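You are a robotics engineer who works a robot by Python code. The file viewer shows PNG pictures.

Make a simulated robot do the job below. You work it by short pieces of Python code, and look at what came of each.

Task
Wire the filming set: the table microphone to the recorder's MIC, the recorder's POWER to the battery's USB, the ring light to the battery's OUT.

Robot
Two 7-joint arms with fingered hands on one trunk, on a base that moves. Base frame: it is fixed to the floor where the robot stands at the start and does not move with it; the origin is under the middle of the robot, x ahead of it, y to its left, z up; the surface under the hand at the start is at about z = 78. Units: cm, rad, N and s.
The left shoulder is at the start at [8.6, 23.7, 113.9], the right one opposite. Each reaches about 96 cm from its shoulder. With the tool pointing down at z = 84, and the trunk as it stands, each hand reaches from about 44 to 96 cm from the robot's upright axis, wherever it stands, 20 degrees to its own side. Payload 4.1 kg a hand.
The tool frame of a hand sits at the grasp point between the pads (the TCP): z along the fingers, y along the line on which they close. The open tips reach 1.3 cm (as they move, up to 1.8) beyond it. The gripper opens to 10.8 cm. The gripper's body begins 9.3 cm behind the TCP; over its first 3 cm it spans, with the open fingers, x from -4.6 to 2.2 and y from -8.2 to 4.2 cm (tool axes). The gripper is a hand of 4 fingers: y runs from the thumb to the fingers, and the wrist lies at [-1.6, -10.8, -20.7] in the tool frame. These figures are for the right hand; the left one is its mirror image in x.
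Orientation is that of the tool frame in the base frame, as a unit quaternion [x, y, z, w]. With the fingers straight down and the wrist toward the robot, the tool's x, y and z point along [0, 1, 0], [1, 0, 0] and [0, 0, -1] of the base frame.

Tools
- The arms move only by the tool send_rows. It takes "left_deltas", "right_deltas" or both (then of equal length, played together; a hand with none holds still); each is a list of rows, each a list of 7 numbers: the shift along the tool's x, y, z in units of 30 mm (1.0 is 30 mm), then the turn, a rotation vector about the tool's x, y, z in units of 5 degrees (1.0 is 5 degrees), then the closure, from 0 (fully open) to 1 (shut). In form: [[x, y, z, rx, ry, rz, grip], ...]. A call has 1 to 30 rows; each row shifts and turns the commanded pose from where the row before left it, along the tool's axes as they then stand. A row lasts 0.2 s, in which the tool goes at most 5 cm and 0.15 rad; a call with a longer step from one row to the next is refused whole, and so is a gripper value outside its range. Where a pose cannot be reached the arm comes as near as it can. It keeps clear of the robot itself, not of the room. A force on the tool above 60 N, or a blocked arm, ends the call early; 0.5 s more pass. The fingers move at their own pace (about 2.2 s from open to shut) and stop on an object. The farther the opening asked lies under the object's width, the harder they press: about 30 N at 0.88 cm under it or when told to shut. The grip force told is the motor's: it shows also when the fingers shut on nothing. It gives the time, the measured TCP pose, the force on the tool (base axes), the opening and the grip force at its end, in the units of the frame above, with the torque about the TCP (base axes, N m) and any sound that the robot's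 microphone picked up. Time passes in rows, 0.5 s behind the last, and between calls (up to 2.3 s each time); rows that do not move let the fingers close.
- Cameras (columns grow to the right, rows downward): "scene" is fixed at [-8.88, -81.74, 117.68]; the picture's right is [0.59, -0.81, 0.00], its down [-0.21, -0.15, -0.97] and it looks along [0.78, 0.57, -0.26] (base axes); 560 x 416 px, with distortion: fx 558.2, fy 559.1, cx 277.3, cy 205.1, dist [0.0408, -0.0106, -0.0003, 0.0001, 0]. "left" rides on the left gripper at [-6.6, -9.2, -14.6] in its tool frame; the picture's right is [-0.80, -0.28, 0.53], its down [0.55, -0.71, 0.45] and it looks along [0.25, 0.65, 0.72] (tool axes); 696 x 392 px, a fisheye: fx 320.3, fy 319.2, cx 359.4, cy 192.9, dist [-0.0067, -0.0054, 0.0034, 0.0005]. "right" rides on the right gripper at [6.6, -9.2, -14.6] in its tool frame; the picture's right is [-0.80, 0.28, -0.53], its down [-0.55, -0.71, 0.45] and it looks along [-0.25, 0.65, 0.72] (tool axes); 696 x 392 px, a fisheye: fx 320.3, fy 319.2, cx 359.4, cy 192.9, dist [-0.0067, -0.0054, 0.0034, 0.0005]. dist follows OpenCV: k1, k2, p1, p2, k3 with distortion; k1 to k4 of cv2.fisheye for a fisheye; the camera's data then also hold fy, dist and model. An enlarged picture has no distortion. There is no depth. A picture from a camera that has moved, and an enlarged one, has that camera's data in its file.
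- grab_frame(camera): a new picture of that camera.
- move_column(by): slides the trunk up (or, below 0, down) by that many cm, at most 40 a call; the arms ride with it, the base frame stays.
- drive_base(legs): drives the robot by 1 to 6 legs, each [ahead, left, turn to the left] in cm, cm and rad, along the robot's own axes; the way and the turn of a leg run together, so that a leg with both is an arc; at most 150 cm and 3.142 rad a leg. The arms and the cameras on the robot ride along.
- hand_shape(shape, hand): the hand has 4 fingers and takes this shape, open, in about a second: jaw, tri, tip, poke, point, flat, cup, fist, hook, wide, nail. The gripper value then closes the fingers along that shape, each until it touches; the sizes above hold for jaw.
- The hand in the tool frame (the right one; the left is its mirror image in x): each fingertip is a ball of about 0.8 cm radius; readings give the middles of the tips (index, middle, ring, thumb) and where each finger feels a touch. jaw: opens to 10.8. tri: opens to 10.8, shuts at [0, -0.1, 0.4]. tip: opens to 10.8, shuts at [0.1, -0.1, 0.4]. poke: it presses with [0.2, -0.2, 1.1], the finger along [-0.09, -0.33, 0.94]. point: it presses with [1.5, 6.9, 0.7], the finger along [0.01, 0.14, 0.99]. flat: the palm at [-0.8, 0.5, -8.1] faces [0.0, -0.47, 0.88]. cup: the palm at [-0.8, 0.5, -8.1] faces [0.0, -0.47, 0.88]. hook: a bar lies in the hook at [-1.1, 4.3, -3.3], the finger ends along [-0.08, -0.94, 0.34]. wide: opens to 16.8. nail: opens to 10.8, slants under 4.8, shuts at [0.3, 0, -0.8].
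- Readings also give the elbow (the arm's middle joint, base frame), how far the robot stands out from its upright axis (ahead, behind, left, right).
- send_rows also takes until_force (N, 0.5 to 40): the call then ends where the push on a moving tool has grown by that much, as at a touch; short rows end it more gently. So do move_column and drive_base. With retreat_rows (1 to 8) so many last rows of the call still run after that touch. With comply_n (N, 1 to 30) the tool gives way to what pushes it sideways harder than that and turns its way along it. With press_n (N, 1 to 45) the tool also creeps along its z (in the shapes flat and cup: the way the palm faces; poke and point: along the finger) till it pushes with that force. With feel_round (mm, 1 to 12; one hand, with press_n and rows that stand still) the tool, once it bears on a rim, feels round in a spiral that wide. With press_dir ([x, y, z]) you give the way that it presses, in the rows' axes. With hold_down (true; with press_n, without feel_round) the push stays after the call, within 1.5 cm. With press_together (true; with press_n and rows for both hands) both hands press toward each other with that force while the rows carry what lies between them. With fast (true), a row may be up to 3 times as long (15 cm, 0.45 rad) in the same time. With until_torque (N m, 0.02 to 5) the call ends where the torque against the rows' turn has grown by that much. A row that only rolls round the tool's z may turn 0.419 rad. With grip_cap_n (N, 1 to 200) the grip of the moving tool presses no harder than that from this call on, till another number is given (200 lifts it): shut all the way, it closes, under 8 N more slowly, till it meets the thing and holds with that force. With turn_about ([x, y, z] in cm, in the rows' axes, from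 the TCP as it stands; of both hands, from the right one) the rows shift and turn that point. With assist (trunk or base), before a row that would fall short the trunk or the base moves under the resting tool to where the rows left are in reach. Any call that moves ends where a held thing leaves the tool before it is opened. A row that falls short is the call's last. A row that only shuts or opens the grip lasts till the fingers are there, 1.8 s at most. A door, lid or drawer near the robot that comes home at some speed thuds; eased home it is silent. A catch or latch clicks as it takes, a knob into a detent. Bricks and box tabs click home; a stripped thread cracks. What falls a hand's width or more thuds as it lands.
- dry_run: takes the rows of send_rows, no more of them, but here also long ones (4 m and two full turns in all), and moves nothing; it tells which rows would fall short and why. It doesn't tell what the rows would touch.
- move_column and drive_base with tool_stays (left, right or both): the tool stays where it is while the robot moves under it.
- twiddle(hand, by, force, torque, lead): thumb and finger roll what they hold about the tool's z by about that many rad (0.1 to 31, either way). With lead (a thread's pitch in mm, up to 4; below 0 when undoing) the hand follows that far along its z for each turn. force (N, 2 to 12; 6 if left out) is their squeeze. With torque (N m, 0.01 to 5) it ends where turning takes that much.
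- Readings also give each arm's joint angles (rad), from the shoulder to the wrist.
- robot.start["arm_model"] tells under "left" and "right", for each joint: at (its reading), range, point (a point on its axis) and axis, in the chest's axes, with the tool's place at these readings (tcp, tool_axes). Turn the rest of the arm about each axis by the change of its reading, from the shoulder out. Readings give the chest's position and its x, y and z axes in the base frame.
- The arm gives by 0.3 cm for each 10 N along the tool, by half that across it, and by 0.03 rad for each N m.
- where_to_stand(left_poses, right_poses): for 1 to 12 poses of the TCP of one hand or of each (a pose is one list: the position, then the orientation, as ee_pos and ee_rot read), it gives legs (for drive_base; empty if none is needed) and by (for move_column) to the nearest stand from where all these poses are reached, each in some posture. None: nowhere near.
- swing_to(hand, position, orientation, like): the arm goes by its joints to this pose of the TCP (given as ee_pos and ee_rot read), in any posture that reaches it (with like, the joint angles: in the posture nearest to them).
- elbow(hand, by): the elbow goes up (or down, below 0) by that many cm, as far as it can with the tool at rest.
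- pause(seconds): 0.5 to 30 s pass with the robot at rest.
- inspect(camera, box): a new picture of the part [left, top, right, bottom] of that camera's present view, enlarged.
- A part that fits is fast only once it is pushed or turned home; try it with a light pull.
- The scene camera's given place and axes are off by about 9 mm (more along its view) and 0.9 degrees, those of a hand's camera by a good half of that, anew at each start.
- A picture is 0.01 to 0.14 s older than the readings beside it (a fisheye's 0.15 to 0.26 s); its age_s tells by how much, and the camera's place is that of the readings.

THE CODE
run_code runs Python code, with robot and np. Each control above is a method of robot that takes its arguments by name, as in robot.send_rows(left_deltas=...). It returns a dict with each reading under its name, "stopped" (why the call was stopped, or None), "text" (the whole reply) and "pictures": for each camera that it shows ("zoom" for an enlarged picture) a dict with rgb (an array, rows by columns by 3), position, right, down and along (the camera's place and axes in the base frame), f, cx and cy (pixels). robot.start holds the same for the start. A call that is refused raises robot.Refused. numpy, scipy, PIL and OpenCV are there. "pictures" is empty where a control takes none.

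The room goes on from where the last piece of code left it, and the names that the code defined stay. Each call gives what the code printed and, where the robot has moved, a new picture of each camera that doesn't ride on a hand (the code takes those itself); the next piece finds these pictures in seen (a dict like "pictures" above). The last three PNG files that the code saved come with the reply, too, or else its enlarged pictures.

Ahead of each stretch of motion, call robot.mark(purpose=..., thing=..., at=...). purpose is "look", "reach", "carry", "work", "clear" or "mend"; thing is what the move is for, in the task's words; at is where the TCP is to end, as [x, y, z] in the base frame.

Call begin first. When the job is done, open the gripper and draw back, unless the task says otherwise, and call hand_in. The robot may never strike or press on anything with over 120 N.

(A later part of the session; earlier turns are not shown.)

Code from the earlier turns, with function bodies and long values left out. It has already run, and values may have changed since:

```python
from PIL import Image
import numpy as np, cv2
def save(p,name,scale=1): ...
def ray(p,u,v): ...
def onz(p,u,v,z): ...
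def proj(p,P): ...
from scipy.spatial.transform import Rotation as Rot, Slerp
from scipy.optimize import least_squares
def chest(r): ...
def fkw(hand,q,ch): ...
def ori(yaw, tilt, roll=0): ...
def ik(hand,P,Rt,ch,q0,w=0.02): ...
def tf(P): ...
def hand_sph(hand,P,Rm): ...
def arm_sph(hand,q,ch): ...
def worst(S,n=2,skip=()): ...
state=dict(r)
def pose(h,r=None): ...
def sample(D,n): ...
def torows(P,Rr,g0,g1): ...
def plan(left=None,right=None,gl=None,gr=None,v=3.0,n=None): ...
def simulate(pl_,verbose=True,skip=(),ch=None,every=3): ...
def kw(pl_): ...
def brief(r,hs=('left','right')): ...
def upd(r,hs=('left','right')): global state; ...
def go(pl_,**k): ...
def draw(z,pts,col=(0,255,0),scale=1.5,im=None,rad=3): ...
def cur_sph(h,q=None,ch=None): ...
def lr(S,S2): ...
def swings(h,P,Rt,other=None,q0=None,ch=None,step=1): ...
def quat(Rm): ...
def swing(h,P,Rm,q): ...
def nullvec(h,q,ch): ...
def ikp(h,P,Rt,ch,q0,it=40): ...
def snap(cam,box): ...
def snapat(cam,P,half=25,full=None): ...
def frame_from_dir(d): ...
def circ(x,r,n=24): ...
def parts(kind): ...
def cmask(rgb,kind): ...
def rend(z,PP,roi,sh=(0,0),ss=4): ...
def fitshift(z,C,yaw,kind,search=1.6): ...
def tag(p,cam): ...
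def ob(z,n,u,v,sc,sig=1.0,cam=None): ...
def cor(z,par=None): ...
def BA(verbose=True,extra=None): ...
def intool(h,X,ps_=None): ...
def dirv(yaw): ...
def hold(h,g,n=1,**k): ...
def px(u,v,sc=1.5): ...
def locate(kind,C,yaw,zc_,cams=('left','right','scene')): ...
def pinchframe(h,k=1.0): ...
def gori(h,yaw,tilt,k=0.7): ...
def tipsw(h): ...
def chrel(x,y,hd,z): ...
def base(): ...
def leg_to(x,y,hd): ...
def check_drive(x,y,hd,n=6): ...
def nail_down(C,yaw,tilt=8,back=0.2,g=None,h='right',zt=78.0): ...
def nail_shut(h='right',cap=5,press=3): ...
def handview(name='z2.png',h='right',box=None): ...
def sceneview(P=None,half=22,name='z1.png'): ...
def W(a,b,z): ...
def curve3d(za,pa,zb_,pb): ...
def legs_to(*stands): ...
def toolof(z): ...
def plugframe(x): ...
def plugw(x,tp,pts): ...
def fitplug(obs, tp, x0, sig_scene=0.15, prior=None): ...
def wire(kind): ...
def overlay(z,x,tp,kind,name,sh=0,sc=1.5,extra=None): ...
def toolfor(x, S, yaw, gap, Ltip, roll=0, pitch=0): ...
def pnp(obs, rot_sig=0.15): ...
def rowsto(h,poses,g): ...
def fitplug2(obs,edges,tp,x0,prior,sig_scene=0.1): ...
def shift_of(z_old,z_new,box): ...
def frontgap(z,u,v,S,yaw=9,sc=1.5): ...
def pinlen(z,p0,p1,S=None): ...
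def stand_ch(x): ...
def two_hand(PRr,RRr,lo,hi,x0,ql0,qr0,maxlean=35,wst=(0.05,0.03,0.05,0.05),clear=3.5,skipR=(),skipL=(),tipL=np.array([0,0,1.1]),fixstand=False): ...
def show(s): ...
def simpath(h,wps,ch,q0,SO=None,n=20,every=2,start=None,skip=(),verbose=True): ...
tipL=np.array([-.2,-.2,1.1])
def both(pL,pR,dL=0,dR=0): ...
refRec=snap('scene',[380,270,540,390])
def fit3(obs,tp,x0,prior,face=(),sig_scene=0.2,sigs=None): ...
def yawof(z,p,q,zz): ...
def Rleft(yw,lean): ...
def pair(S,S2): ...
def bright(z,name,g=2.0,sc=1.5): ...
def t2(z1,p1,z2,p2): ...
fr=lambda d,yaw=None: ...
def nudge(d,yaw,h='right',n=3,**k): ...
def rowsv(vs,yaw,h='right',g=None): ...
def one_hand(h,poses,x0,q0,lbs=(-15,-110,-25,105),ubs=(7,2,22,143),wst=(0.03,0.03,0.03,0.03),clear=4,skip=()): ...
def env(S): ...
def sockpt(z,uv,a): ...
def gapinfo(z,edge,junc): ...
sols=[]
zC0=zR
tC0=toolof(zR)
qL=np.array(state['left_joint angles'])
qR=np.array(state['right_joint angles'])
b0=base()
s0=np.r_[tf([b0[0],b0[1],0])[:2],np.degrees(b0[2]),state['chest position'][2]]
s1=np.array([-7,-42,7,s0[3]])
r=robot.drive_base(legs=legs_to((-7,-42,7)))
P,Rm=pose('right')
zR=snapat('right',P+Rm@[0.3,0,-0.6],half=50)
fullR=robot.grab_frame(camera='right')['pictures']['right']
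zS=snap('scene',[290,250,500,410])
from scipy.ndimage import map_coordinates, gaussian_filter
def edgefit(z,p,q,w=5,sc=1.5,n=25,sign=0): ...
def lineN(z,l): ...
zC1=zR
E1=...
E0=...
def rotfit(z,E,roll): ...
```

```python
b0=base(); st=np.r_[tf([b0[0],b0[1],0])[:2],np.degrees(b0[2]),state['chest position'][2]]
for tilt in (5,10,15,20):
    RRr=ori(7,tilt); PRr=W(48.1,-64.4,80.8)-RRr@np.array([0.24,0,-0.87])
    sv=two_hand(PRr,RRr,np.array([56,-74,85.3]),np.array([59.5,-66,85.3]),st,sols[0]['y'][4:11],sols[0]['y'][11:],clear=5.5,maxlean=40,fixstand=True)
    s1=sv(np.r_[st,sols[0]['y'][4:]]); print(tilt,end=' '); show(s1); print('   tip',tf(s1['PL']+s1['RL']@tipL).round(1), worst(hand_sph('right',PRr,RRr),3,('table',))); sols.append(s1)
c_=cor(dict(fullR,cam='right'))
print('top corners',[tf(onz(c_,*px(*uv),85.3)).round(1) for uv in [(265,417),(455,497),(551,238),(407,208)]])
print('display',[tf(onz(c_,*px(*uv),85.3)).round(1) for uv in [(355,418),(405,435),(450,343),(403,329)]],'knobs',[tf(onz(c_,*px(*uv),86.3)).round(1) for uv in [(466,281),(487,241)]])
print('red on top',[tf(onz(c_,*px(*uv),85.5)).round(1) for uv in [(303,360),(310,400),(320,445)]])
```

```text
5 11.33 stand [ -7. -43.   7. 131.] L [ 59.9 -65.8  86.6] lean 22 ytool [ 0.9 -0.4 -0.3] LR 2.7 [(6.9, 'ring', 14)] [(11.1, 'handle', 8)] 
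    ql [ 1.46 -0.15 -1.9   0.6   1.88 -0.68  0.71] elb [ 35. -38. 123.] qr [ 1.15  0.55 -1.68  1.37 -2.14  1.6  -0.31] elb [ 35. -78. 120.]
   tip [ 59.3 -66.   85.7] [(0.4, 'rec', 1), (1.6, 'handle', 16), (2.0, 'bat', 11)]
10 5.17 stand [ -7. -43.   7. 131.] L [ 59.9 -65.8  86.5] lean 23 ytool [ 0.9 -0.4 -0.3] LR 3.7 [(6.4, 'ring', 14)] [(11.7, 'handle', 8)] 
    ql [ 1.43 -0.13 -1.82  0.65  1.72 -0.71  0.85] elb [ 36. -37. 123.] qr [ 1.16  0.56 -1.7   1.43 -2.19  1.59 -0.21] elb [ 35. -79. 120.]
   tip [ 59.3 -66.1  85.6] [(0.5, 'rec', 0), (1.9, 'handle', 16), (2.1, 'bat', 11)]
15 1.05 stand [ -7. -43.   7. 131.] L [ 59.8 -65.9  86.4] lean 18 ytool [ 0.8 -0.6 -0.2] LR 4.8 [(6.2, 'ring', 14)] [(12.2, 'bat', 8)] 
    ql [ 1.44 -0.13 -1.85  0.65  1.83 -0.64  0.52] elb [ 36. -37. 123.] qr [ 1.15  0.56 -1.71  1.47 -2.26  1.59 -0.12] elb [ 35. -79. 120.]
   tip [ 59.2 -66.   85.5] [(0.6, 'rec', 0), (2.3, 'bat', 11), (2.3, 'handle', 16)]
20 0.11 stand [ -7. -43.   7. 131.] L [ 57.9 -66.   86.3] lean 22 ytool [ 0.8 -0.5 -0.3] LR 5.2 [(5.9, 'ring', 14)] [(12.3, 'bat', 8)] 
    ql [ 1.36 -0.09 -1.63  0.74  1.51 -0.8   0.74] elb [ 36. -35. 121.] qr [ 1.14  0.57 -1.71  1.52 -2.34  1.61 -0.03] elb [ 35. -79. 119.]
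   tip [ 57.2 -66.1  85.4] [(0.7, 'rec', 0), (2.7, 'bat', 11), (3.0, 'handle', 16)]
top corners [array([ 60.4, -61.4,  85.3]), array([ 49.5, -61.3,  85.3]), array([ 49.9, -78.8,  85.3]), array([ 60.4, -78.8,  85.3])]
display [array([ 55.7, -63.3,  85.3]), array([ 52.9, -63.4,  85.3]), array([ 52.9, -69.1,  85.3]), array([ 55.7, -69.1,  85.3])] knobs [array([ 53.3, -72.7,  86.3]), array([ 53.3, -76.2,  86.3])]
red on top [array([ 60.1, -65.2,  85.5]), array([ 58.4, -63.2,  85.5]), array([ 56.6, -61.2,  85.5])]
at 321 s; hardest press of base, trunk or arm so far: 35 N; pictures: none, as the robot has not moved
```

```python
def crop(z,x0,y0,w,h,k=4,g=1.3):
    im=np.asarray(z['rgb']).astype(float); M=np.array([[k*1.5,0,0],[0,k*1.5,0]],float)
    u0,v0=px(x0,y0); M[0,2]=-u0*k*1.5; M[1,2]=-v0*k*1.5
    o=cv2.warpAffine(np.clip(im*g,0,255).astype(np.uint8),M,(w*k,h*k),flags=cv2.INTER_CUBIC)
    for x in range(int(np.ceil(x0/20))*20,x0+w,20):
        cv2.line(o,((x-x0)*k,0),((x-x0)*k,8),(0,255,0),1); cv2.putText(o,str(x),((x-x0)*k-12,22),0,0.4,(0,255,0),1)
    for y in range(int(np.ceil(y0/20))*20,y0+h,20):
        cv2.line(o,(0,(y-y0)*k),(8,(y-y0)*k),(0,255,0),1); cv2.putText(o,str(y),(10,(y-y0)*k+4),0,0.4,(0,255,0),1)
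    return o
Image.fromarray(crop(zC0,170,370,250,300,3,1.0)).save('o1.png'); Image.fromarray(crop(zC1,140,370,250,300,3,1.4)).save('o2.png')
```

```text
at 321 s; hardest press of base, trunk or arm so far: 35 N; pictures: o1.png, o2.png
```

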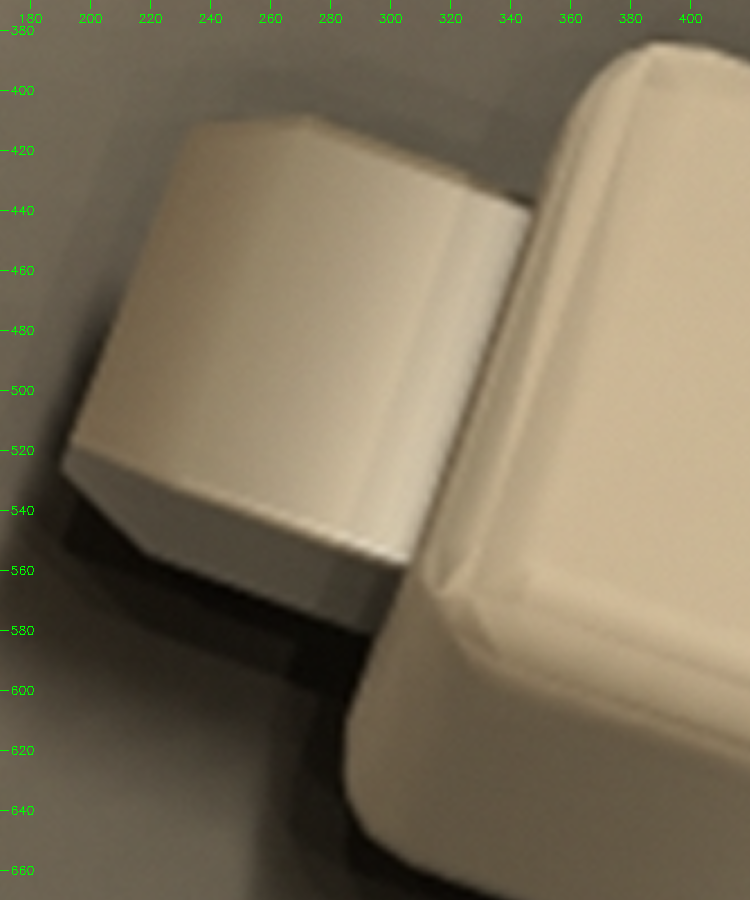

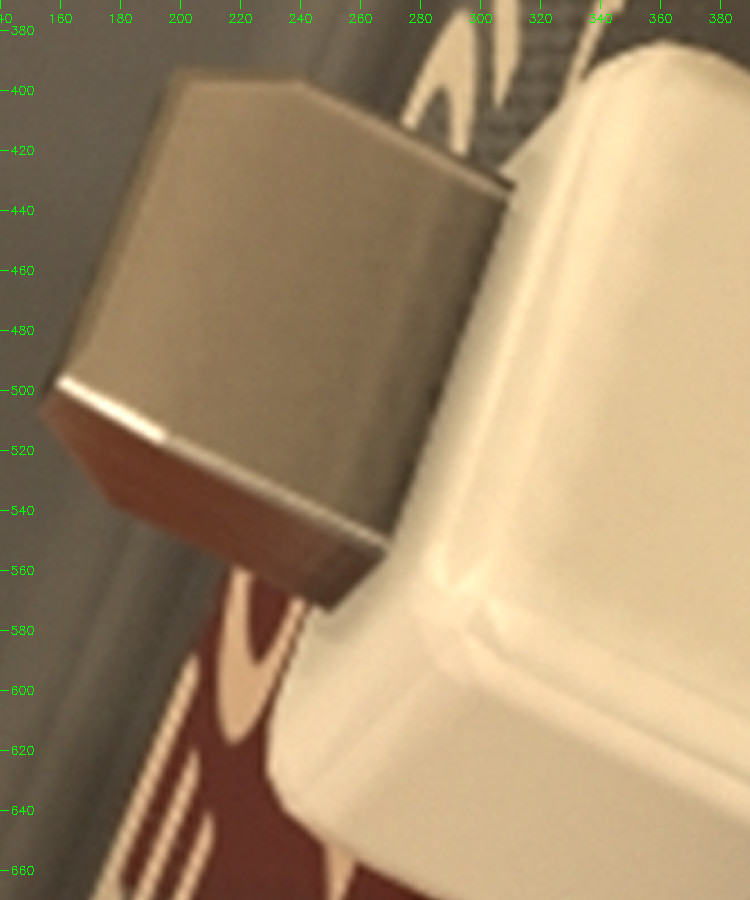

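```python
def cmodel(m):
    hw,hp,Lp,Lc,cw,chh=m[:6]
    return dict(A=[Lp-Lc,hw,-hp],B=[Lp,hw-cw,-hp+chh],C=[Lp,-hw+cw,-hp+chh],D=[Lp,-hw+cw,hp-chh],E=[Lp-Lc,-hw,hp],F=[0,-hw,-hp],G=[0,hw,-hp],H=[0,-hw,hp])
def Fw_(y): return ori(y[0],0,0)@Rot.from_euler('y',y[1],degrees=True).as_matrix()@Rot.from_euler('x',y[2],degrees=True).as_matrix()
def cres(z,pts,E,m,X,y):
    c_=cor(z); F=Fw_(y); M=cmodel(m); out=[]
    for k,uv in pts.items(): out+=list((proj(c_,X+F@M[k])[0]-px(*uv))/1.0)
    o=np.array(c_['position']); w,h,rb=m[6],m[7],0.12
    for key,(sy,sz) in (('far',(1,-1)),('far2',(1,-1)),('bot',(-1,1))):
        if key not in E: continue
        for uv in E[key][0]:
            d=ray(c_,*uv)[1]; n_=np.cross(d,F[:,0]); n_/=np.linalg.norm(n_); Q=X+F@[0,sy*(w-rb),sz*(h-rb)]
            if n_@(F@[0,sy,sz])<0: n_=-n_
            out.append(((o-Q)@n_-rb)/0.006)
    if 'front' in E: out.append(np.degrees(lineN(z,E['front'][0])@F[:,1])/0.4)
    return out
pts0=dict(A=(273,408),B=(233,412),C=(194,518),D=(190,527),E=(219,554),F=(306,558),G=(347,436))
pts1=dict(A=(241,396),B=(198,392),C=(160,497),D=(153,505),E=(177,537),F=(270,553),G=(312,431),H=(250,574))
tp1=toolof(zC1); X0i=onz(cor(zC0),*px(325,510),78.47); X1i=tp1[0]+tp1[1]@[1.7,0,-0.6]
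def res(v):
    m,X0,y0,X1,y1=v[:8],v[8:11],v[11:14],v[14:17],v[17:20]
    return np.r_[cres(zC0,pts0,E0,m,X0,y0),cres(zC1,pts1,E1,m,X1,y1),(X0[2]-78.5)/0.1,y0[1]/1.0,y0[2]/2.5,(m[7]-0.4)/0.05]
r=least_squares(res,np.r_[.42,.13,.68,.2,.08,.08,.65,.4,X0i,86.5,0,0,X1i,11,27,0]); v=r.x; sd=np.sqrt(np.diag(np.linalg.inv(r.jac.T@r.jac)))
mC=v[:8]; print('model',mC.round(3),'rms',np.sqrt(np.mean(r.fun**2)).round(2)); print('pose0',v[11:14].round(1),'pose1',v[17:20].round(1),sd[17:20].round(1),sd[14:17].round(2))
def inTool(X,y,tp): return tp[1].T@(X-tp[0]),tp[1].T@Fw_(y)
XT,FT=inTool(v[14:17],v[17:20],tp1); print('front centre in tool',XT.round(2),'tip',(XT+FT[:,0]*mC[2]).round(2),'axes',FT.round(3))
for tipk in (0,3): print('ball in plug frame',(FT.T@(np.array(state['right_fingertips'][tipk])-XT)).round(2))
XT0,FT0=inTool(v[8:11],v[11:14],tC0); print([(FT0.T@(np.array(t)-XT0)).round(2) for t in ([0.28,1.42,-0.71],[0.08,-1.4,-0.87])])
```

```text
model [0.41 0.14 0.65 0.2  0.05 0.09 0.7  0.45] rms 0.6
pose0 [86.6  0.3  0.8] pose1 [10.5 26.4  2.1] [0.6 0.8 1.9] [0.04 0.07 0.13]
front centre in tool [ 1.76  0.05 -0.23] tip [ 2.41  0.04 -0.17] axes [[ 0.99  0.02 -0.1 ]
 [-0.03  1.   -0.05]
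 [ 0.1   0.05  0.99]]
ball in plug frame [-1.49  1.11 -0.44]
ball in plug frame [-1.66 -1.42 -0.54]
[array([-1.53,  1.33, -0.35]), array([-1.68, -1.5 , -0.38])]
at 321 s; hardest press of base, trunk or arm so far: 35 N; pictures: none, as the robot has not moved
```

```python
RRr=ori(7.5,23); PRr=W(48.1,-64.4,81.15)-RRr@np.array([0.24,0,-0.87])
sv=two_hand(PRr,RRr,np.array([57,-67,85.3]),np.array([57.6,-66,85.3]),st,sols[-1]['y'][4:11],sols[-1]['y'][11:],clear=5.8,maxlean=30,fixstand=True)
sP=sv(sols[-1]['y']); show(sP); print(tf(sP['PL']+sP['RL']@tipL).round(1))
tipC=np.array([2.36,-0.02,-0.26]); Rw=Fw_([9,3.5,0])@FT.T
Rw=Rot.from_matrix(Rw).as_matrix(); Ppre=W(48.7,-64.4,80.8)-Rw@tipC; print(tf(Ppre).round(2),'tilt',np.degrees(np.arcsin(Rw[2,0])).round(1),'yaw',np.degrees(np.arctan2(Rw[1,0],Rw[0,0])).round(1))
ch=chest(state); Pin=Ppre+W(1.3,0,0)
qr,e=ik('right',Pin,Rw,ch,sP['y'][11:],w=0.2); SR=np.r_[hand_sph('right',Pin,Rw),arm_sph('right',qr,ch)]
print(worst(SR,3,('table',)))
camL=np.array([-6.6,-9.2,-14.6]); S=W(49.4,-64.4,80.8)
for off in [(0,0,4),(0,0,7),(0,0,10),(2,0,6),(3,-2,6),(0,-4,7)]:
    PL=sP['PL']+W(*off); ql,e=ik('left',PL,sP['RL'],ch,sP['y'][4:11],w=0.2); SL=np.r_[hand_sph('left',PL,sP['RL']),arm_sph('left',ql,ch)]
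    cam=PL+sP['RL']@camL; d=(S-cam)/np.linalg.norm(S-cam); t=np.clip((SR[:,:3]-cam)@d,0,np.linalg.norm(S-cam)); occ=(np.linalg.norm(SR[:,:3]-cam-t[:,None]*d,axis=1)-SR[:,3])
    al=sP['RL']@[0.25,0.65,0.72]; print(off,'e',round(e,2),'LR',lr(SR,SL),'cam',tf(cam).round(1),'occl',occ.min().round(1),occ.argmin(),'off-axis',np.degrees(np.arccos(al@d)).round(0),'down comp',(sP['RL']@[0.55,-0.71,0.45]@d).round(2),'right comp',(sP['RL']@[-.8,-.28,.53]@d).round(2))
```

```text
0.14 stand [ -7. -43.   7. 131.] L [ 57.4 -65.9  86.3] lean 24 ytool [ 0.9 -0.3 -0.4] LR 5.6 [(6.8, 'ring', 14)] [(12.7, 'bat', 8)] 
    ql [ 1.4  -0.09 -1.71  0.76  1.52 -0.83  0.97] elb [ 36. -36. 122.] qr [ 1.16  0.56 -1.75  1.55 -2.36  1.61  0.04] elb [ 35. -79. 120.]
[ 56.8 -66.1  85.4]
[ 46.41 -64.38  80.17] tilt 9.0 yaw 7.7
[(0.8, 'rec', 0), (1.3, 'handle', 16), (1.8, 'bat', 11)]
(0, 0, 4) e 0.0 LR 4.8 cam [ 53.5 -68.3 108.2] occl 2.1 0 off-axis 30.0 down comp 0.44 right comp 0.23
(0, 0, 7) e 0.0 LR 5.5 cam [ 53.5 -68.3 111.2] occl 2.1 0 off-axis 29.0 down comp 0.43 right comp 0.23
(0, 0, 10) e 0.0 LR 6.1 cam [ 53.5 -68.3 114.2] occl 2.1 0 off-axis 28.0 down comp 0.41 right comp 0.23
(2, 0, 6) e 0.0 LR 7.0 cam [ 55.5 -68.3 110.2] occl 2.1 0 off-axis 33.0 down comp 0.47 right comp 0.28
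(3, -2, 6) e 0.07 LR 5.0 cam [ 56.5 -70.3 110.2] occl 2.1 0 off-axis 36.0 down comp 0.53 right comp 0.25
(0, -4, 7) e 0.0 LR 4.8 cam [ 53.5 -72.3 111.2] occl 1.9 2 off-axis 31.0 down comp 0.51 right comp 0.14
at 321 s; hardest press of base, trunk or arm so far: 35 N; pictures: none, as the robot has not moved
```

```python
qr0,_=ik('right',Ppre,Rw,ch,sP['y'][11:],w=0.2); SR0=np.r_[hand_sph('right',Ppre,Rw),arm_sph('right',qr0,ch)]
print('current left ytool',tf(pose('left')[1][:,1]).round(2),'z',tf(pose('left')[1][:,2]).round(2),tf(pose('left')[0]).round(1))
res_=[]
for yw in (-10,-20,-30):
  for lean in (0,6,12):
    RL=Rleft(yw,lean)
    for ca in (45,46.5):
      for cb in (-58,-63,-68):
        for cz in (114,118,122,126):
            cam=W(ca,cb,cz); PL=cam-RL@camL; ql,e=ik('left',PL,RL,ch,np.array([1.7,0.1,-1.6,1.1,1.5,-1.0,1.0]),w=0.2)
            if e>0.1: continue
            SL=np.r_[hand_sph('left',PL,RL),arm_sph('left',ql,ch)]; Tt=W(48.9,-64.4,80.8)
            d=(Tt-cam)/np.linalg.norm(Tt-cam); t=np.clip((SR0[:,:3]-cam)@d,0,np.linalg.norm(Tt-cam)-3); occ=(np.linalg.norm(SR0[:,:3]-cam-t[:,None]*d,axis=1)-SR0[:,3])
            dc=RL@[0.55,-0.71,0.45]@d
            res_.append((lr(SR,SL),yw,lean,ca,cb,cz,round(occ.min(),1),round(dc,2),tf(PL).round(0),ql.round(2),worst(SL,1)))
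for x in [r_ for r_ in res_ if r_[0]>=6.5 and r_[6]>0.3 and r_[7]<0.5][:30]: print(x)
```

```text
current left ytool [ 0.96 -0.21  0.17] z [ 0.17 -0.01 -0.99] [ 64.7 -49.  145.5]
(8.1, -10, 0, 45, -58, 126, np.float64(1.0), np.float64(0.3), array([ 55., -53., 111.]), array([ 1.66,  0.54, -1.58,  1.91,  0.95, -1.3 ,  1.74]), [(11.6, 'ring', 6)])
(7.2, -10, 0, 45, -63, 126, np.float64(1.2), np.float64(0.38), array([ 55., -58., 111.]), array([ 1.71,  0.41, -1.6 ,  1.79,  0.99, -1.28,  1.75]), [(15.7, 'ring', 6)])
(6.6, -10, 0, 46.5, -58, 122, np.float64(1.3), np.float64(0.31), array([ 57., -53., 107.]), array([ 1.59,  0.5 , -1.61,  1.84,  0.87, -1.26,  1.72]), [(9.6, 'ring', 6)])
(9.2, -10, 0, 46.5, -58, 126, np.float64(1.3), np.float64(0.32), array([ 57., -53., 111.]), array([ 1.66,  0.53, -1.59,  1.86,  0.96, -1.27,  1.71]), [(11.9, 'ring', 6)])
(8.1, -10, 0, 46.5, -63, 126, np.float64(1.5), np.float64(0.4), array([ 57., -58., 111.]), array([ 1.71,  0.41, -1.6 ,  1.74,  1.  , -1.25,  1.72]), [(15.9, 'ring', 6)])
(6.7, -10, 6, 45, -58, 122, np.float64(0.9), np.float64(0.36), array([ 57., -53., 108.]), array([ 1.55,  0.5 , -1.59,  1.89,  0.73, -1.33,  1.77]), [(10.2, 'ring', 6)])
(9.4, -10, 6, 45, -58, 126, np.float64(1.0), np.float64(0.38), array([ 57., -53., 112.]), array([ 1.62,  0.53, -1.56,  1.91,  0.82, -1.34,  1.76]), [(12.5, 'ring', 9)])
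(7.4, -10, 6, 45, -63, 126, np.float64(1.2), np.float64(0.45), array([ 57., -58., 112.]), array([ 1.68,  0.41, -1.58,  1.8 ,  0.86, -1.32,  1.78]), [(16.5, 'ring', 6)])
(7.4, -10, 6, 46.5, -58, 122, np.float64(1.3), np.float64(0.38), array([ 58., -53., 108.]), array([ 1.55,  0.5 , -1.59,  1.84,  0.74, -1.3 ,  1.74]), [(10.5, 'ring', 6)])
(10.1, -10, 6, 46.5, -58, 126, np.float64(1.3), np.float64(0.39), array([ 58., -53., 112.]), array([ 1.63,  0.53, -1.57,  1.87,  0.82, -1.31,  1.73]), [(12.5, 'ring', 9)])
(8.1, -10, 6, 46.5, -63, 126, np.float64(1.5), np.float64(0.47), array([ 58., -58., 112.]), array([ 1.68,  0.41, -1.59,  1.75,  0.87, -1.29,  1.75]), [(16.7, 'ring', 6)])
(6.7, -10, 12, 45, -58, 122, np.float64(0.9), np.float64(0.43), array([ 58., -54., 110.]), array([ 1.52,  0.5 , -1.57,  1.89,  0.6 , -1.37,  1.78]), [(11.1, 'ring', 6)])
(9.6, -10, 12, 45, -58, 126, np.float64(1.0), np.float64(0.45), array([ 58., -54., 114.]), array([ 1.59,  0.53, -1.55,  1.92,  0.69, -1.37,  1.77]), [(13.2, 'ring', 9)])
(7.4, -10, 12, 46.5, -58, 122, np.float64(1.3), np.float64(0.45), array([ 59., -54., 110.]), array([ 1.52,  0.5 , -1.57,  1.84,  0.61, -1.33,  1.76]), [(11.4, 'ring', 9)])
(10.1, -10, 12, 46.5, -58, 126, np.float64(1.3), np.float64(0.46), array([ 59., -54., 114.]), array([ 1.59,  0.53, -1.55,  1.87,  0.69, -1.34,  1.74]), [(13.3, 'ring', 9)])
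(8.3, -20, 0, 45, -58, 126, np.float64(1.0), np.float64(0.3), array([ 56., -55., 111.]), array([ 1.65,  0.53, -1.57,  1.86,  0.94, -1.18,  1.56]), [(13.1, 'ring', 9)])
(7.4, -20, 0, 45, -63, 126, np.float64(1.2), np.float64(0.38), array([ 56., -60., 111.]), array([ 1.69,  0.4 , -1.58,  1.74,  0.98, -1.17,  1.57]), [(17.4, 'ring', 6)])
(7.3, -20, 0, 46.5, -58, 122, np.float64(1.3), np.float64(0.3), array([ 57., -55., 107.]), array([ 1.57,  0.49, -1.59,  1.79,  0.87, -1.14,  1.54]), [(11.5, 'ring', 9)])
(9.5, -20, 0, 46.5, -58, 126, np.float64(1.3), np.float64(0.31), array([ 57., -55., 111.]), array([ 1.65,  0.52, -1.58,  1.81,  0.96, -1.15,  1.53]), [(13.1, 'ring', 9)])
(8.1, -20, 0, 46.5, -63, 126, np.float64(1.5), np.float64(0.4), array([ 57., -60., 111.]), array([ 1.69,  0.4 , -1.59,  1.69,  1.  , -1.14,  1.54]), [(17.6, 'ring', 9)])
(6.7, -20, 6, 45, -58, 122, np.float64(0.9), np.float64(0.36), array([ 57., -55., 108.]), array([ 1.53,  0.5 , -1.56,  1.84,  0.72, -1.2 ,  1.6 ]), [(12.1, 'ring', 6)])
(9.6, -20, 6, 45, -58, 126, np.float64(1.0), np.float64(0.37), array([ 57., -55., 112.]), array([ 1.6 ,  0.53, -1.54,  1.86,  0.8 , -1.21,  1.58]), [(13.9, 'ring', 9)])
(7.4, -20, 6, 45, -63, 126, np.float64(1.2), np.float64(0.46), array([ 57., -60., 112.]), array([ 1.65,  0.4 , -1.56,  1.75,  0.84, -1.19,  1.6 ]), [(18.3, 'ring', 9)])
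(7.4, -20, 6, 46.5, -58, 122, np.float64(1.3), np.float64(0.38), array([ 59., -55., 108.]), array([ 1.53,  0.49, -1.56,  1.79,  0.73, -1.17,  1.57]), [(12.3, 'ring', 9)])
(10.1, -20, 6, 46.5, -58, 126, np.float64(1.3), np.float64(0.39), array([ 59., -55., 112.]), array([ 1.61,  0.52, -1.54,  1.82,  0.82, -1.17,  1.55]), [(14.0, 'ring', 9)])
(8.1, -20, 6, 46.5, -63, 126, np.float64(1.5), np.float64(0.47), array([ 59., -60., 112.]), array([ 1.66,  0.4 , -1.56,  1.7 ,  0.85, -1.16,  1.57]), [(18.4, 'ring', 9)])
(6.7, -20, 12, 45, -58, 122, np.float64(0.9), np.float64(0.43), array([ 59., -56., 110.]), array([ 1.49,  0.5 , -1.54,  1.84,  0.58, -1.22,  1.61]), [(12.9, 'ring', 9)])
(9.6, -20, 12, 45, -58, 126, np.float64(1.0), np.float64(0.45), array([ 59., -56., 114.]), array([ 1.56,  0.52, -1.51,  1.87,  0.66, -1.23,  1.6 ]), [(14.8, 'ring', 9)])
(7.4, -20, 12, 46.5, -58, 122, np.float64(1.3), np.float64(0.45), array([ 60., -56., 110.]), array([ 1.49,  0.49, -1.54,  1.79,  0.59, -1.18,  1.59]), [(13.1, 'ring', 10)])
(10.1, -20, 12, 46.5, -58, 126, np.float64(1.3), np.float64(0.46), array([ 60., -56., 114.]), array([ 1.56,  0.52, -1.52,  1.82,  0.68, -1.2 ,  1.58]), [(15.0, 'ring', 9)])
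at 321 s; hardest press of base, trunk or arm so far: 35 N; pictures: none, as the robot has not moved
```

```python
RLh=Rleft(-20,6); PLh=W(45.5,-62,126)-RLh@camL
P,Rm=pose('right'); Rmid=Slerp([0,1],Rot.from_matrix([Rm,Rw]))(0.75).as_matrix() if 'Slerp' in globals() else None
pl=plan(left=[(PLh,RLh)],right=[(Ppre+W(-0.6,-0.1,3.0),Rmid),(Ppre,Rw)],n=20)
simulate(pl,every=4,skip=('table',))
t=robot.dry_run(**kw(pl))['text']; print(t)
if t.startswith('every row'):
    robot.mark(purpose='carry',thing="white lead's USB-C plug to the recorder's POWER",at=[float(x) for x in Ppre])
    go(pl)
    zR=snapat('right',W(48.7,-64.4,80.8),half=36); bright(zR,'o1.png',1.6)
    zL=snapat('left',W(48.5,-64.4,80.8),half=15); bright(zL,'o2.png',1.5)
    zS=snapat('scene',W(46.5,-64.4,80.8),half=30); bright(zS,'o3.png',1.5)
```

```text
0  l [ 72. -38. 145.] e0.0 elb[ 37. -10. 155.] [(3.6, 'lamp', 15), (13.4, 'rail', 15)] r [ 56. -57.  90.] e0.0 elb[ 50. -69. 132.] [(6.2, 'rec', 0), (7.4, 'bat', 9)] LR 26.7
4  l [ 71. -40. 140.] e0.0 elb[ 38. -10. 153.] [(9.4, 'lamp', 15), (19.1, 'rail', 15)] r [ 56. -57.  89.] e0.0 elb[ 50. -69. 131.] [(5.1, 'rec', 0), (6.7, 'bat', 9)] LR 21.8
8  l [ 69. -43. 132.] e0.0 elb[ 40. -10. 150.] [(16.8, 'lamp', 15), (26.2, 'wall', 1)] r [ 55. -57.  87.] e0.0 elb[ 50. -69. 130.] [(3.8, 'rec', 0), (6.0, 'bat', 10)] LR 16.1
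12  l [ 68. -45. 125.] e0.0 elb[ 42. -11. 146.] [(22.3, 'ring', 9), (24.2, 'lamp', 22)] r [ 55. -57.  84.] e0.0 elb[ 50. -68. 128.] [(2.9, 'rec', 0), (4.8, 'bat', 10)] LR 10.9
16  l [ 67. -48. 117.] e0.0 elb[ 43. -12. 142.] [(18.8, 'ring', 9), (22.2, 'card', 0)] r [ 55. -56.  82.] e0.0 elb[ 50. -68. 126.] [(2.6, 'rec', 0), (3.8, 'handle', 16)] LR 6.2
20  l [ 66. -50. 112.] e0.0 elb[ 44. -14. 139.] [(17.4, 'ring', 9), (20.4, 'card', 7)] r [ 56. -56.  80.] e0.0 elb[ 50. -67. 125.] [(1.6, 'handle', 16), (2.1, 'rec', 0)] LR 3.1
q end {'left': array([ 1.7 ,  0.43, -1.62,  1.76,  0.86, -1.13,  1.64]), 'right': array([ 1.35,  0.48, -2.02,  1.44, -1.96,  1.44, -0.08])}
every row is in reach
left fingertips at the last pose, as now bent (base frame): [[66.5, -50.1, 112.1], [65.7, -48.7, 117.5], [65.6, -46.9, 118.4], [65.6, -50.3, 116.8]]
right fingertips at the last pose, as now bent (base frame): [[56.3, -57.4, 81.0], [54.1, -55.8, 86.0], [52.2, -55.9, 86.5], [55.8, -54.9, 81.0]]
t 328.6 stopped None base [-0.25, -43.24, 0.124] chest z 131.36 out [69.7, 28.9, 31.7, 38.1]
left pos [66.34, -49.97, 112.6] rot [0.77, 0.636, 0.031, 0.042] F [0.8, 0.4, 0.4] T [0.0, 0.01, 0.02] w 0.05 gf 0.1 
   tips [-0.22, 0.15, 0.46] [-0.63, -0.3, -4.45] elb [43.71, -13.59, 138.62] q [1.695, 0.436, -1.611, 1.777, 0.852, -1.152, 1.648]
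right pos [56.01, -56.2, 80.2] rot [0.994, 0.063, 0.083, 0.019] F [-0.3, -0.6, -0.1] T [0.01, 0.02, 0.04] w 1.13 gf 4.7 
   tips [0.35, 1.22, -0.75] [0.13, -1.29, -0.99] elb [49.34, -67.03, 125.17] q [1.353, 0.475, -2.016, 1.449, -1.96, 1.445, -0.061]
  >> right_touch: [[0.31, 0.81, -0.77], -, -, [0.07, -0.56, -0.96]]
  >> left joints allow a turn about the tool's z of: [0.873, -2.094]
  >> right joints allow a turn about the tool's z of: [3.491, -1.396]
  >> hardest press of base, trunk or arm so far: 35 N
  >> stops so far: 3
  err left [-0.04 -0.29  0.16] [-0.32  0.09  0.09]
  err right [0.1  0.13 0.03] [-0.03 -0.34 -0.25]
at 329 s; hardest press of base, trunk or arm so far: 35 N; pictures: scene, o1.png, o2.png, o3.png
```

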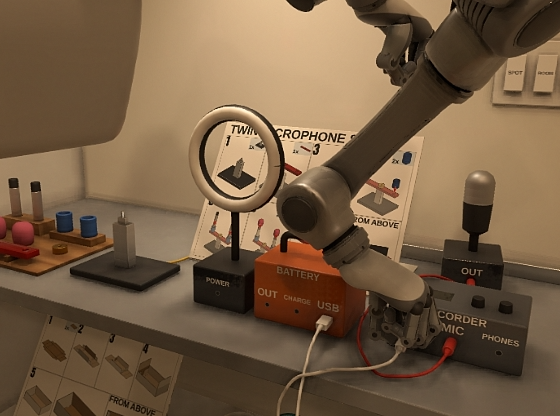

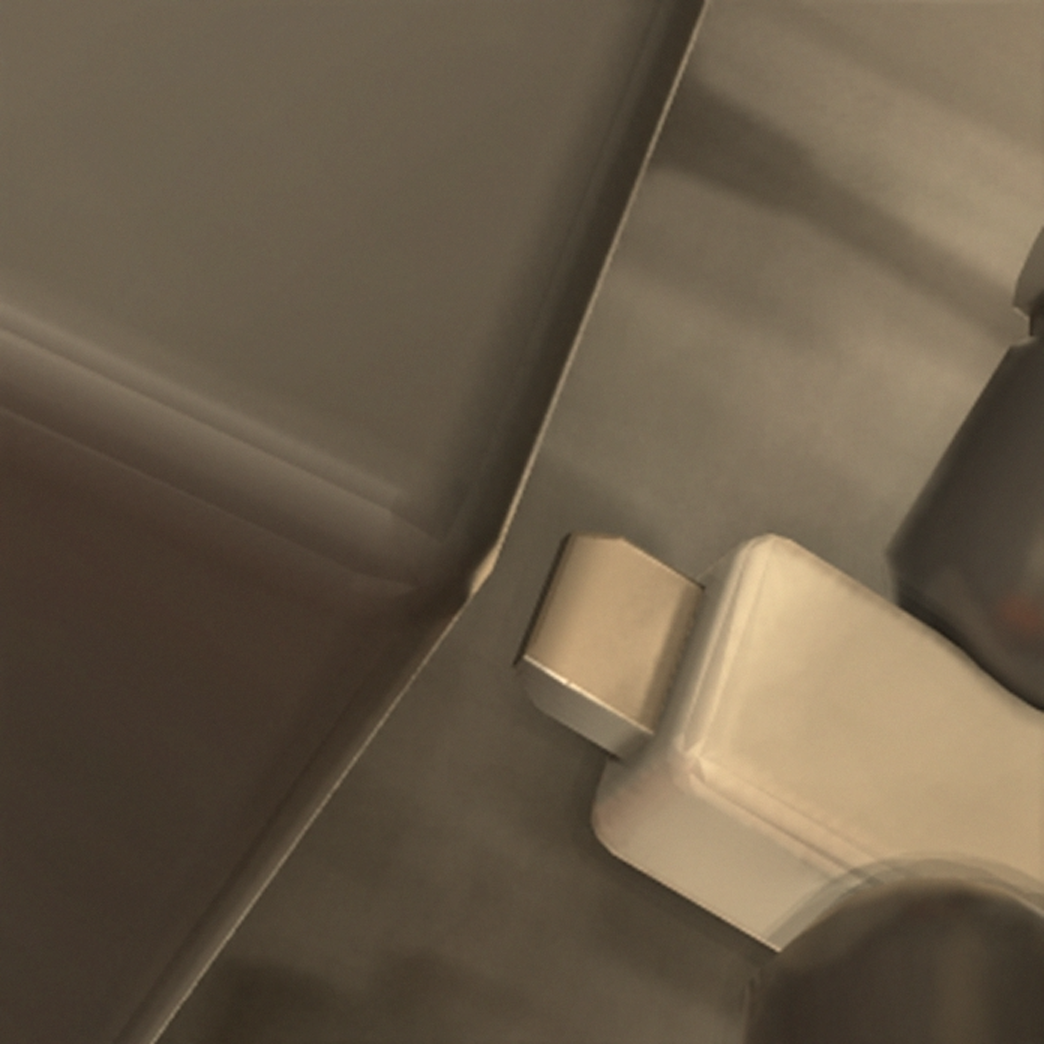

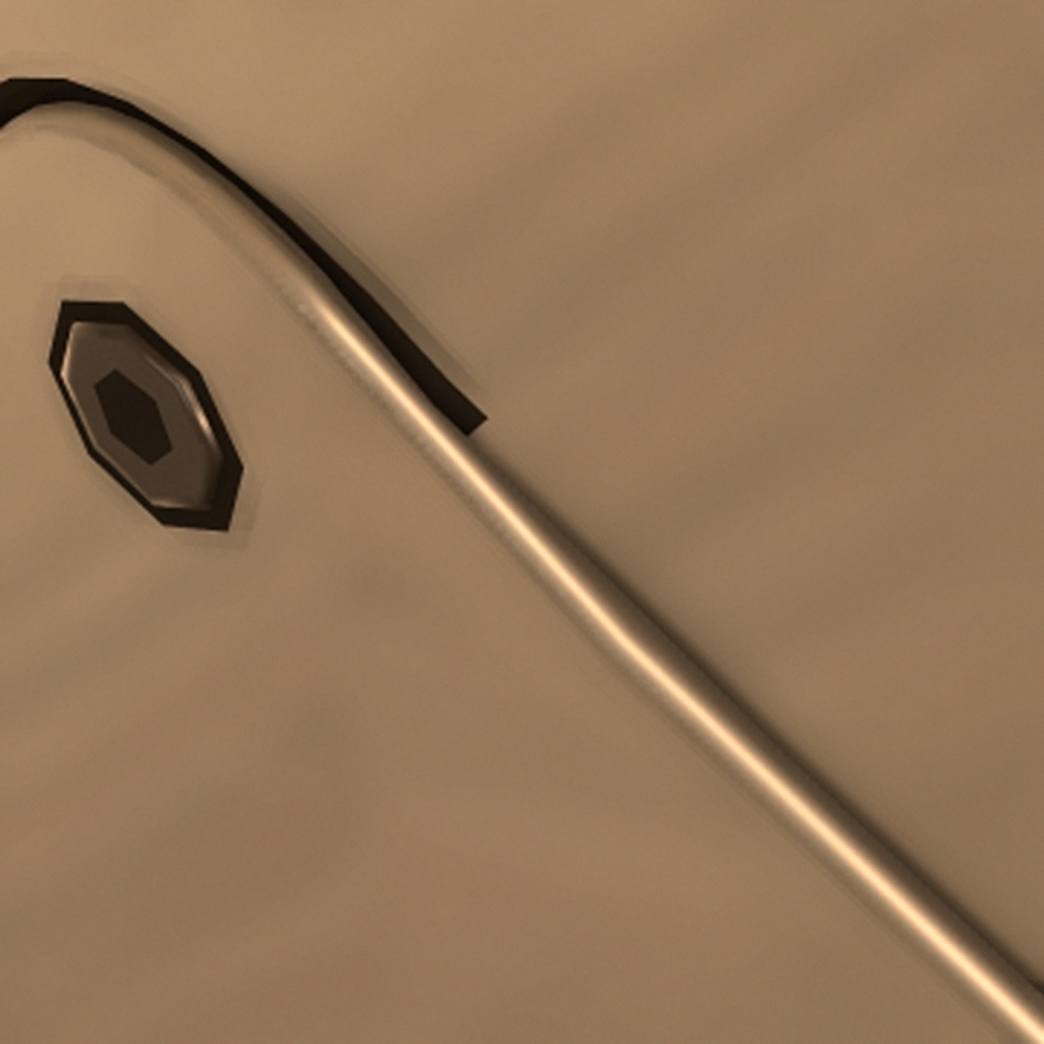

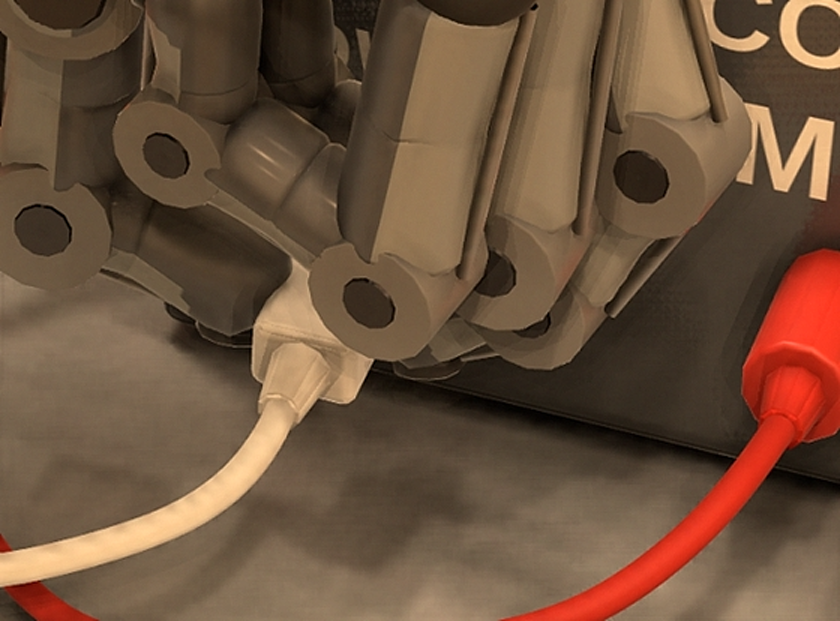

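```python
nr=snap('scene',[380,270,540,390]); print(shift_of(refRec,nr,(330,220,500,330)),shift_of(refRec,nr,(310,70,480,150)))
bright(refRec,'o1.png',2.0,2.0)
zRw=snapat('right',W(50,-62,81),half=100); bright(zRw,'o2.png',2.0)
zS1=zS; zR1=zR
Image.fromarray(np.hstack([crop(zR1,490,510,250,290,3,1.4),crop(zS1,220,230,190,290,3,1.6)])).save('o3.png')
```

```text
(np.int64(0), np.int64(0), 1.0) (np.int64(0), np.int64(0), 0.99)
at 329 s; hardest press of base, trunk or arm so far: 35 N; pictures: o1.png, o2.png, o3.png
```

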